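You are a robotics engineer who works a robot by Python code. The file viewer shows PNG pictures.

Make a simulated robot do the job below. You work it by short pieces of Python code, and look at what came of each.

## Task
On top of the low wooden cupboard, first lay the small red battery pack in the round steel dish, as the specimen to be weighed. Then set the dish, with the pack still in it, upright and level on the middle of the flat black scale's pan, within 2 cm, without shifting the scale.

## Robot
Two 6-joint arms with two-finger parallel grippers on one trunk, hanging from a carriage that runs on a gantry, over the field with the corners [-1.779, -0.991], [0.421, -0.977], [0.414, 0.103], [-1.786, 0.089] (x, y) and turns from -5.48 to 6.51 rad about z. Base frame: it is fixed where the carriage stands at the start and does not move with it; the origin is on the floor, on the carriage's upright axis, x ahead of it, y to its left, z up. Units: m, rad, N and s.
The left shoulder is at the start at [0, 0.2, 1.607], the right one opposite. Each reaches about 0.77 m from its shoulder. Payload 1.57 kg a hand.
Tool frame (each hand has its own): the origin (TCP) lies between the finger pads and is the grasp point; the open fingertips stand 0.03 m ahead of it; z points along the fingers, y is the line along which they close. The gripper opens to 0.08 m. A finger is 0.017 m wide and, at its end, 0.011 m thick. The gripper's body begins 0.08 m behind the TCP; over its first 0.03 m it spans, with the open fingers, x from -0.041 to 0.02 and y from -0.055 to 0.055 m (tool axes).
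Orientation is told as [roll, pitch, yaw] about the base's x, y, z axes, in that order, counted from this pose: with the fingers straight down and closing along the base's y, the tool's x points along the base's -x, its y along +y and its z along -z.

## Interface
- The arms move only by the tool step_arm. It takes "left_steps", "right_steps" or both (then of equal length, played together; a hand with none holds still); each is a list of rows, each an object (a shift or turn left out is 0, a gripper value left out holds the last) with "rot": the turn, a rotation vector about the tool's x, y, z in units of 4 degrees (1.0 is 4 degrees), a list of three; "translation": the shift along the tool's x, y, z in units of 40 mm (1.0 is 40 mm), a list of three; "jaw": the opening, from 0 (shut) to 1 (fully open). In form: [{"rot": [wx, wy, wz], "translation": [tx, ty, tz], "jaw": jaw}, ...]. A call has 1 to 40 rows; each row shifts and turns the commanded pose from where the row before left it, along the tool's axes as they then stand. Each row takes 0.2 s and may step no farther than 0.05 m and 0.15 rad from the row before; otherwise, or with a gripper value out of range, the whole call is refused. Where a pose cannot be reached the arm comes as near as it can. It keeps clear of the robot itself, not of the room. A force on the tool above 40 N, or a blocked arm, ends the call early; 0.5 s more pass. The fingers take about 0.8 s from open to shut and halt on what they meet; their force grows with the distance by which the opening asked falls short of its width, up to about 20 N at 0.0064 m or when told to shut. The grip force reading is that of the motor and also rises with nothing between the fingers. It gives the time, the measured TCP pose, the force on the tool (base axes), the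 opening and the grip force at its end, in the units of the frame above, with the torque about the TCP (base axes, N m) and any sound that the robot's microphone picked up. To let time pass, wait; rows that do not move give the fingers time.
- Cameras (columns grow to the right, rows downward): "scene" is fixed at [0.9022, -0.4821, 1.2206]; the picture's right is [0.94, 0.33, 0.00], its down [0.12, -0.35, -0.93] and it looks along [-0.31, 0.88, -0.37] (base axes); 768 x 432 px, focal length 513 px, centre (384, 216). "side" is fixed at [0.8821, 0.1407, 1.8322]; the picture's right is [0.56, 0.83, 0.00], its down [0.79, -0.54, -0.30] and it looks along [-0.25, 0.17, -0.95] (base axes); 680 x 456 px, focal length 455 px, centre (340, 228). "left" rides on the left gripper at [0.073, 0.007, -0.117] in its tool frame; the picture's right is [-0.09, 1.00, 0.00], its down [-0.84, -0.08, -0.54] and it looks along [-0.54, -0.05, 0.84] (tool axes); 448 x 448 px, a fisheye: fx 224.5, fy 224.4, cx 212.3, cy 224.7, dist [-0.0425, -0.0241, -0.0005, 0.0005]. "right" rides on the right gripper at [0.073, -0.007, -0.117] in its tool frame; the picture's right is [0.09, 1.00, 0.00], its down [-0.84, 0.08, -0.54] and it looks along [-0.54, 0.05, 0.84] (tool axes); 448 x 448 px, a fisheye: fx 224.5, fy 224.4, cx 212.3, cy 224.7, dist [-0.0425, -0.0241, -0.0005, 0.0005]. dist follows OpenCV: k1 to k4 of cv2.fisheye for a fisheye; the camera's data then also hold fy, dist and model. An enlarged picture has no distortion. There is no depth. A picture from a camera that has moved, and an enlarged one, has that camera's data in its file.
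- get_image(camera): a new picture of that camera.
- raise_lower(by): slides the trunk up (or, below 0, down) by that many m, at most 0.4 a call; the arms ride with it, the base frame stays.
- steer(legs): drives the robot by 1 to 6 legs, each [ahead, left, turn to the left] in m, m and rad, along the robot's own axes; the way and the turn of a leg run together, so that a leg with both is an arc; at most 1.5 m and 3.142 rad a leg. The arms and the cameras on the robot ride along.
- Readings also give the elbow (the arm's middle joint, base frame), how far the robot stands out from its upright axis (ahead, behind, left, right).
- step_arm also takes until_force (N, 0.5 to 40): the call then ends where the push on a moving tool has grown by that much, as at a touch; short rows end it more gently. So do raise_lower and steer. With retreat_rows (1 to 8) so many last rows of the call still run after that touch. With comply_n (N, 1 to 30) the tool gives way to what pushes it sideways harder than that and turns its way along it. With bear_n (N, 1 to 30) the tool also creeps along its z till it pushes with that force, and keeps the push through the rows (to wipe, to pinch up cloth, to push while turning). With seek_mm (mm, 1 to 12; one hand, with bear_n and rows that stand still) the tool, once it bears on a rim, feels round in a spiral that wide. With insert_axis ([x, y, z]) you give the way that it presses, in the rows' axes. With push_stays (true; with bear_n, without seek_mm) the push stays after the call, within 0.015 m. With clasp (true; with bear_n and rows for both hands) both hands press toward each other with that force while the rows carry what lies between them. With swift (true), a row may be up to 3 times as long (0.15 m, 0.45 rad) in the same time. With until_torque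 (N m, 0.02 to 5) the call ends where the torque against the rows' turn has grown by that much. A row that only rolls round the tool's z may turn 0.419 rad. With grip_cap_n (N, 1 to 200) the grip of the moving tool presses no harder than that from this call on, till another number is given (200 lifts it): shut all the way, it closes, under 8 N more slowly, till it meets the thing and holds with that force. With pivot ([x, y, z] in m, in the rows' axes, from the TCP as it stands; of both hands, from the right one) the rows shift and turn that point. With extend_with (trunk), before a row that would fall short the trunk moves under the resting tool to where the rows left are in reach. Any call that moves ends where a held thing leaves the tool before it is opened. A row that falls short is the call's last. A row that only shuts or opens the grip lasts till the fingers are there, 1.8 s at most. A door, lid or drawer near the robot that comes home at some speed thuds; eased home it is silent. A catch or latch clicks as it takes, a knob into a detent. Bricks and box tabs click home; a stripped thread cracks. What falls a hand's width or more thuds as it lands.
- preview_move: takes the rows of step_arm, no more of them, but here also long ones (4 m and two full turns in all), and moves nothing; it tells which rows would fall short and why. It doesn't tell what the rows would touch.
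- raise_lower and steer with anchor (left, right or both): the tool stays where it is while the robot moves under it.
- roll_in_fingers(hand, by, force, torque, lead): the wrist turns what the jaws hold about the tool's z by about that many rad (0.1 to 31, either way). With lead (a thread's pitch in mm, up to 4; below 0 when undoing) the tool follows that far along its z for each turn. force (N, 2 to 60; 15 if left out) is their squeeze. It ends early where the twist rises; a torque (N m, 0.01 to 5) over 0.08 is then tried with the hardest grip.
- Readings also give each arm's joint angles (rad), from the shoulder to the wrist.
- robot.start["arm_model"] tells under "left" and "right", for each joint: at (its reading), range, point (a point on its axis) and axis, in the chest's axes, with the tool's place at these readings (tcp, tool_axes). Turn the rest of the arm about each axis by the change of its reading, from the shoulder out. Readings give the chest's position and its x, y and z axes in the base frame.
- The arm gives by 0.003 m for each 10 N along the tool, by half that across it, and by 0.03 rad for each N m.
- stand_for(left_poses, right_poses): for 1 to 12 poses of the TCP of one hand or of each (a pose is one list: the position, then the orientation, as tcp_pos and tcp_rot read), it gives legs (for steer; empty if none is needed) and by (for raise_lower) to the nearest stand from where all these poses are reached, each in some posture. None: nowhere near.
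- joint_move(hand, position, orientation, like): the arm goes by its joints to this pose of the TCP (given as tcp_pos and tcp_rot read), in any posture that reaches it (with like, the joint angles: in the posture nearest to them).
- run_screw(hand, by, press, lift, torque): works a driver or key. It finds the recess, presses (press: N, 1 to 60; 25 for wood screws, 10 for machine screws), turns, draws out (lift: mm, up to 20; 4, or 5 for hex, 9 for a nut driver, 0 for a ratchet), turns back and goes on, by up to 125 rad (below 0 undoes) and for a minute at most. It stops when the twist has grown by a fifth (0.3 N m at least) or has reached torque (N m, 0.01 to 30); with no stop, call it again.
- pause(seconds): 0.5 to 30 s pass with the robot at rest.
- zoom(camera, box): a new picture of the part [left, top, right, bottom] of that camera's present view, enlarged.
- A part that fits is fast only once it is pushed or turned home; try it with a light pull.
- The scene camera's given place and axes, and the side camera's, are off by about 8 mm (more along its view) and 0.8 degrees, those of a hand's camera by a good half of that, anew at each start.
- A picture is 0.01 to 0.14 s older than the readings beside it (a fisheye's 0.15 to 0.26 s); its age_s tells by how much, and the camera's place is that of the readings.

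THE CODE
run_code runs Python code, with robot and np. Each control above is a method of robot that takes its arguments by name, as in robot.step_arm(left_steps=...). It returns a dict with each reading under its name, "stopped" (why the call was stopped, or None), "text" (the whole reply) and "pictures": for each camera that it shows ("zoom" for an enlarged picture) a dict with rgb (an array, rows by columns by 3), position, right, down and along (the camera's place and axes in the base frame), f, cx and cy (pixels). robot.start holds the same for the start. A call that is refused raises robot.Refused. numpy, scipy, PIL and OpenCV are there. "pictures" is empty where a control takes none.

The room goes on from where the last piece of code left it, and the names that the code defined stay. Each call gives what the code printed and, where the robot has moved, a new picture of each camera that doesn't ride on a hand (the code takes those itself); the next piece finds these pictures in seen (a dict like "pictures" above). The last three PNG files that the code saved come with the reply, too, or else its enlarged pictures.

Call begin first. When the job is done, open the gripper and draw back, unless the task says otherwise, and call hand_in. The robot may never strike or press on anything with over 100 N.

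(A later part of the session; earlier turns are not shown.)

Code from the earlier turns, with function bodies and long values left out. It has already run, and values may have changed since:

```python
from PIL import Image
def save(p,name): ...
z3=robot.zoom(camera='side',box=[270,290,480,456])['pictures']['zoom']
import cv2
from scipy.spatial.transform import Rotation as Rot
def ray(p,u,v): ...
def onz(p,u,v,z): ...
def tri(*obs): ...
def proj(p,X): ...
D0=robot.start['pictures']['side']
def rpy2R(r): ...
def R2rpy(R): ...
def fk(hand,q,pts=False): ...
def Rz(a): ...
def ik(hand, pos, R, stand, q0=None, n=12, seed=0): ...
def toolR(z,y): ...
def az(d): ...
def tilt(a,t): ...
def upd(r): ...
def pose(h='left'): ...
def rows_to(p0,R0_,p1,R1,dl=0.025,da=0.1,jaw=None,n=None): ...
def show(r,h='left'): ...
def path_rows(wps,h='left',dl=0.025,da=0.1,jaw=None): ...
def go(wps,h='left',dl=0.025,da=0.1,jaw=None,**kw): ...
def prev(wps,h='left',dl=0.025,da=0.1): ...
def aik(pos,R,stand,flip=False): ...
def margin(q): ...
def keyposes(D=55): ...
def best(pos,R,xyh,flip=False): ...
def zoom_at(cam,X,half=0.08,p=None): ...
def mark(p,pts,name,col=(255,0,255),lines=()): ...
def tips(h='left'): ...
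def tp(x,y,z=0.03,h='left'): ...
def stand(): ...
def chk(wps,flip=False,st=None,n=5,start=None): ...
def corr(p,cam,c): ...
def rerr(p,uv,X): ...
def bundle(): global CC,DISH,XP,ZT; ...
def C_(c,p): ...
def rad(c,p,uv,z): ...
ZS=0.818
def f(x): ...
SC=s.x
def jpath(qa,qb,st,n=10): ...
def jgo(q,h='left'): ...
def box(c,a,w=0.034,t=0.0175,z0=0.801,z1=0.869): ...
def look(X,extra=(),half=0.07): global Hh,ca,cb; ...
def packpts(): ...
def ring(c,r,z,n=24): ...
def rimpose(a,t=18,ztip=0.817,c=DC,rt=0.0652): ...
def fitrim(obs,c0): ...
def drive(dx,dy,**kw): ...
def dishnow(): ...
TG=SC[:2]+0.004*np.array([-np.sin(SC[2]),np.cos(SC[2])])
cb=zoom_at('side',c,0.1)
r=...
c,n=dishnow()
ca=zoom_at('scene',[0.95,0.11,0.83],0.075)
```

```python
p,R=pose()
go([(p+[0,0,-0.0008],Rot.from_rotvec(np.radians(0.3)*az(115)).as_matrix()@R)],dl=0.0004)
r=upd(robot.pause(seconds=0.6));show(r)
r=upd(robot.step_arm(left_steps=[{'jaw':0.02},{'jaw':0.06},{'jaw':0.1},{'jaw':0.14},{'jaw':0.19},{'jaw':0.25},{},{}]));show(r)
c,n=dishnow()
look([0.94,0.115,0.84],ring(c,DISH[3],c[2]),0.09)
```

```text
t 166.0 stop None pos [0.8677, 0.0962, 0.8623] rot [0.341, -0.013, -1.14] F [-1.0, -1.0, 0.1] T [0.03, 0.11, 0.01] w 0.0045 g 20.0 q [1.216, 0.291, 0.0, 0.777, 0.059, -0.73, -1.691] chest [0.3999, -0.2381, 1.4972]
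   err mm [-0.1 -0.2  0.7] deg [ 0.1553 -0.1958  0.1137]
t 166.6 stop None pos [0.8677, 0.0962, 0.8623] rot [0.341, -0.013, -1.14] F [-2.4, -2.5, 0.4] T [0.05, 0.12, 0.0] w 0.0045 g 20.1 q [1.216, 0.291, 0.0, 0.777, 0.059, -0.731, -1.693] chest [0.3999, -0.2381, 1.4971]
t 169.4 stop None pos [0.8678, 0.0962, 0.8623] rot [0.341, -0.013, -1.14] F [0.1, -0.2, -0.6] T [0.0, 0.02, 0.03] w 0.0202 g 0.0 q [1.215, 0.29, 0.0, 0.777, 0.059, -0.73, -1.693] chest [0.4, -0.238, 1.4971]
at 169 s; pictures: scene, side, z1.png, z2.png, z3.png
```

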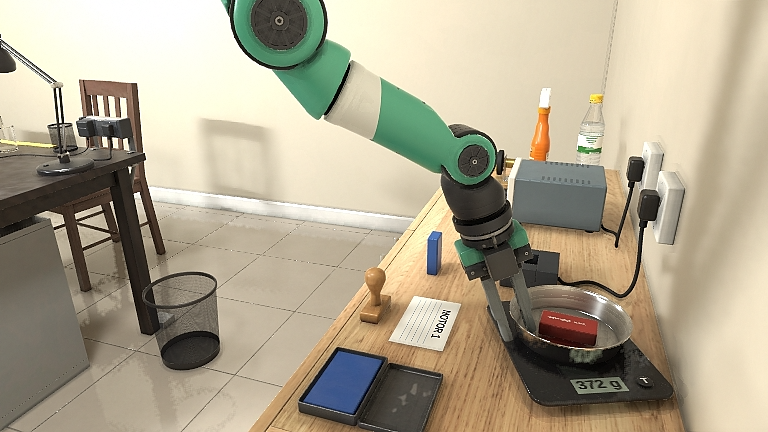

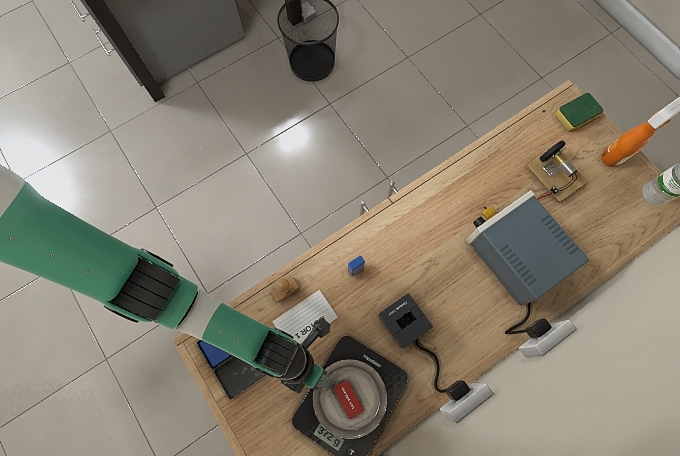

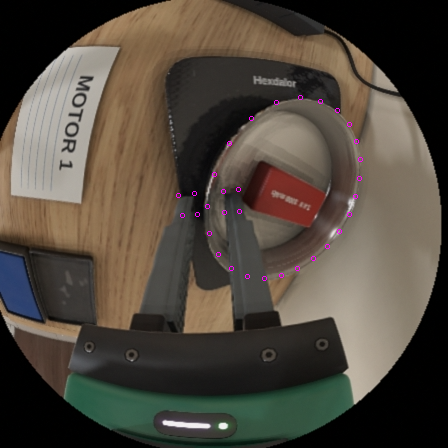

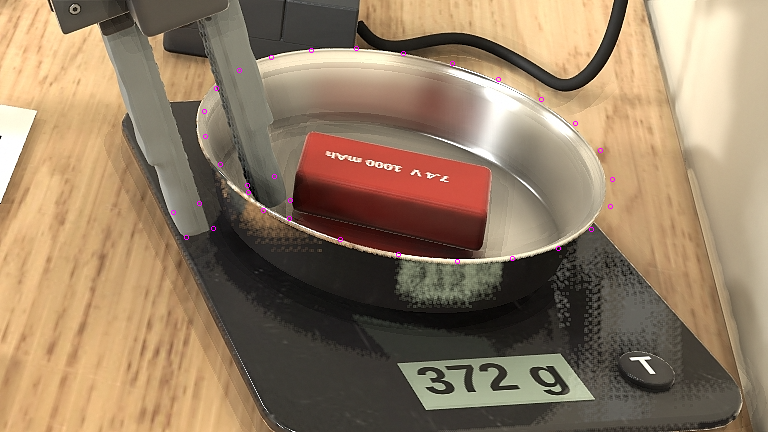

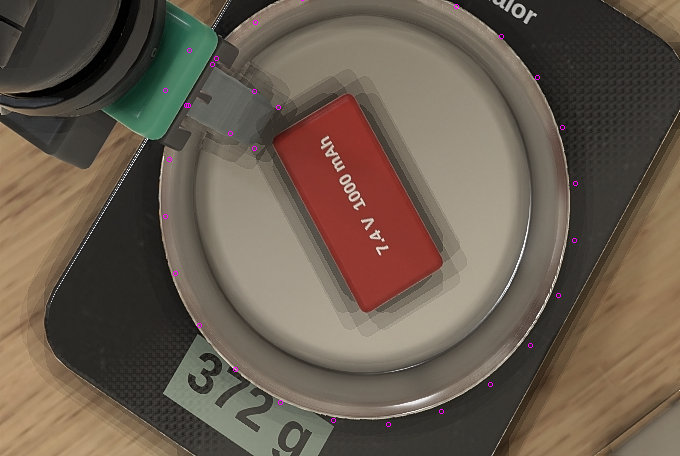

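```python
p,R=pose()
wp=[(p-0.021*R[:,2]-0.001*az(25),R)];chk(wp,n=2)
go(wp,dl=0.003)
r=upd(robot.raise_lower(by=0.03,until_force=2.5));show(r)
if not r['stopped']:
    r=upd(robot.raise_lower(by=0.09));show(r)
    r=upd(robot.step_arm(left_steps=[{'jaw':1.0}]));show(r)
    drive(-0.35,0)
r=upd(robot.pause(seconds=2))
fD=robot.zoom(camera='side',box=[270,290,480,456])['pictures']['zoom']
fS=robot.zoom(camera='scene',box=[470,280,700,420])['pictures']['zoom']
save(fD,'z1.png');save(fS,'z2.png')
now=robot.get_image(camera='side')['pictures']['side']
dif=np.abs(now['rgb'].astype(float)/now['rgb'][100:300,450:620].mean()-D0['rgb'].astype(float)/D0['rgb'][100:300,450:620].mean()).mean(2)
Image.fromarray(np.clip(dif*500,0,255).astype(np.uint8)).save('z3.png')
```

```text
0.5 [ 1.22  0.24  0.    0.91  0.06 -0.81 -1.69] 0.15
1.0 [ 1.23  0.2   0.    1.02  0.05 -0.88 -1.69] 0.08
t 171.4 stop None pos [0.8594, 0.0926, 0.8809] rot [0.341, -0.013, -1.14] F [-0.4, 0.4, 0.3] T [0.01, 0.0, 0.02] w 0.0202 g 0.1 q [1.22, 0.194, 0.0, 1.021, 0.054, -0.878, -1.686] chest [0.4001, -0.238, 1.4971]
   err mm [-1.0049 -0.4784 -1.1892] deg [0. 0. 0.]
t 173.8 stop None pos [0.8591, 0.0918, 0.9125] rot [0.341, -0.013, -1.14] F [-0.3, 0.1, -0.9] T [-0.03, 0.05, 0.02] w 0.0202 g 0.0 q [1.22, 0.195, 0.0, 1.021, 0.054, -0.878, -1.686] chest [0.4005, -0.2389, 1.5279]
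t 175.6 stop None pos [0.86, 0.0926, 1.0016] rot [0.344, -0.012, -1.139] F [-0.9, 0.2, 0.5] T [-0.02, 0.02, 0.01] w 0.0202 g 0.0 q [1.22, 0.192, 0.0, 1.035, 0.052, -0.888, -1.686] chest [0.4011, -0.2389, 1.615]
t 176.6 stop None pos [0.8592, 0.0928, 1.0027] rot [0.34, -0.01, -1.139] F [-0.3, 0.2, 1.0] T [0.0, 0.03, -0.05] w 0.0798 g 0.2 q [1.22, 0.19, 0.0, 1.042, 0.052, -0.894, -1.684] chest [0.4011, -0.239, 1.615]
t 179.1 stop None pos [0.5081, 0.0884, 1.0018] rot [0.341, -0.013, -1.143] F [-0.6, -0.2, -0.1] T [0.02, 0.01, 0.01] w 0.0798 g 0.0 q [1.22, 0.19, 0.0, 1.037, 0.052, -0.89, -1.684] chest [0.0494, -0.2423, 1.6154]
[0.045, -0.2427, -0.708]
at 181 s; pictures: scene, side, z1.png, z2.png, z3.png
```

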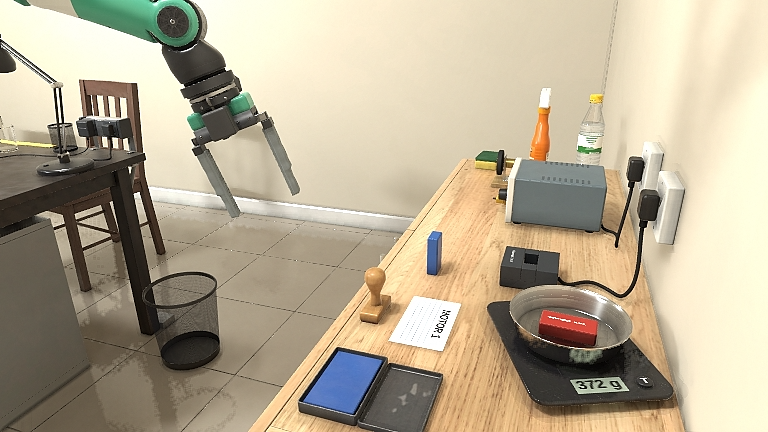

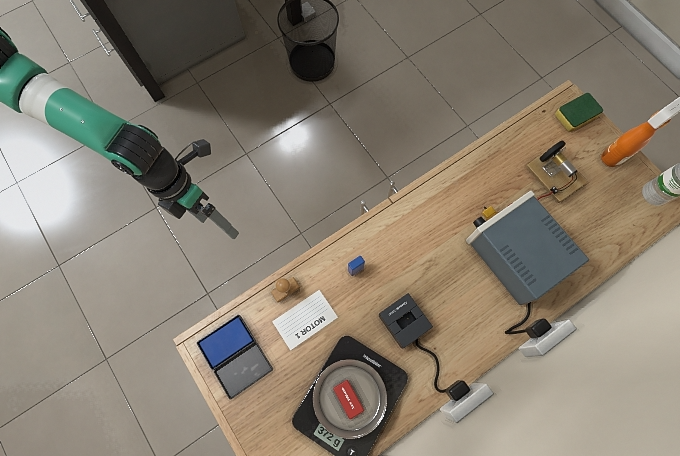

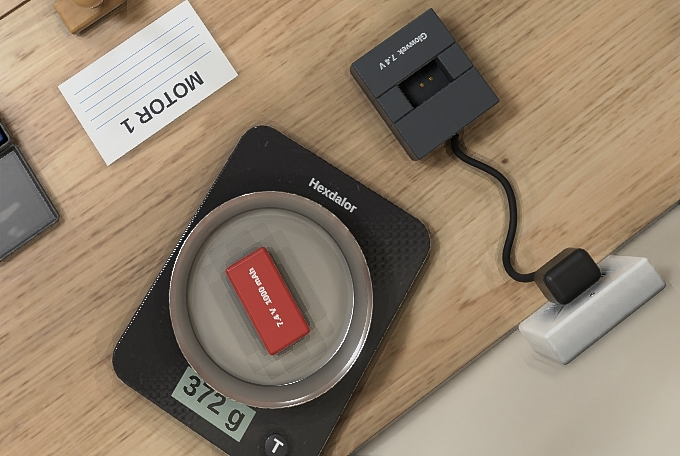

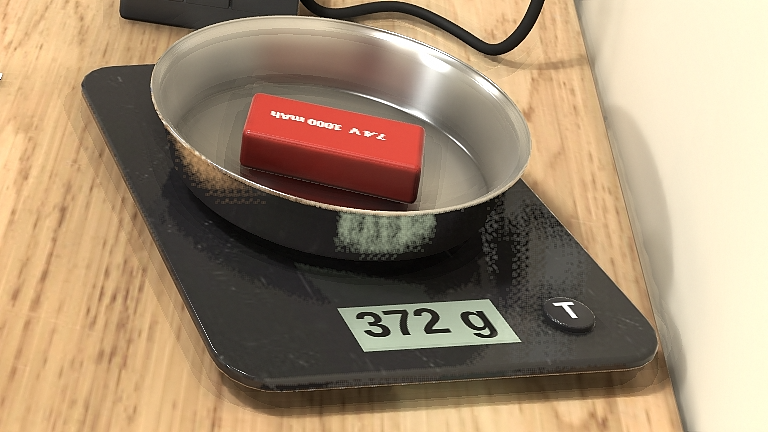

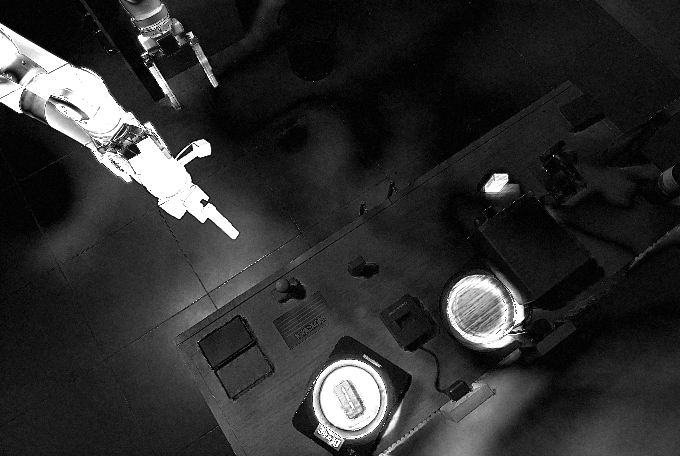

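```python
obs=[('side',fD,[(169,298),(180,246),(215,207),(270,190),(330,208),(363,250),(373,300),(360,352),(325,392),(270,409),(215,390),(182,352)]),
('scene',fS,[(151,88),(170,43),(220,21),(285,14),(360,24),(440,51),(505,95),(531,145),(505,188),(440,212),(380,214),(300,201),(220,170),(170,130)])]
cF,nF=fitrim(obs,[0.937,0.127,0.858])
print('offset from pan centre mm',1000*(cF[:2]-SC[:2]),1000*np.linalg.norm(cF[:2]-SC[:2]))
a=cv2.cvtColor(z3['rgb'],cv2.COLOR_RGB2GRAY).astype(np.float32);b=cv2.cvtColor(fD['rgb'],cv2.COLOR_RGB2GRAY).astype(np.float32)
for nm,(y0,y1,x0,x1) in {'top corner':(110,180,215,295),'T button':(415,456,255,330),'left corner':(335,400,95,160)}.items():
    print(nm,cv2.phaseCorrelate(a[y0:y1,x0:x1].copy(),b[y0:y1,x0:x1].copy())[0])
```

```text
centre [0.9335 0.1258 0.8589] tilt deg 0.5210367158605576 toward az -50.487220598255085 rms mm 0.47165189532721497
offset from pan centre mm [-5.2041  1.0976] 5.318563882234037
top corner (0.03187902379998775, 0.08389107485493241)
T button (0.5260053357329184, 0.6412241530144875)
left corner (0.029453629502931733, -0.07375401104764734)
at 181 s; pictures: none, as the robot has not moved
```

Request:
hand_in()

```text
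Handed in.
```

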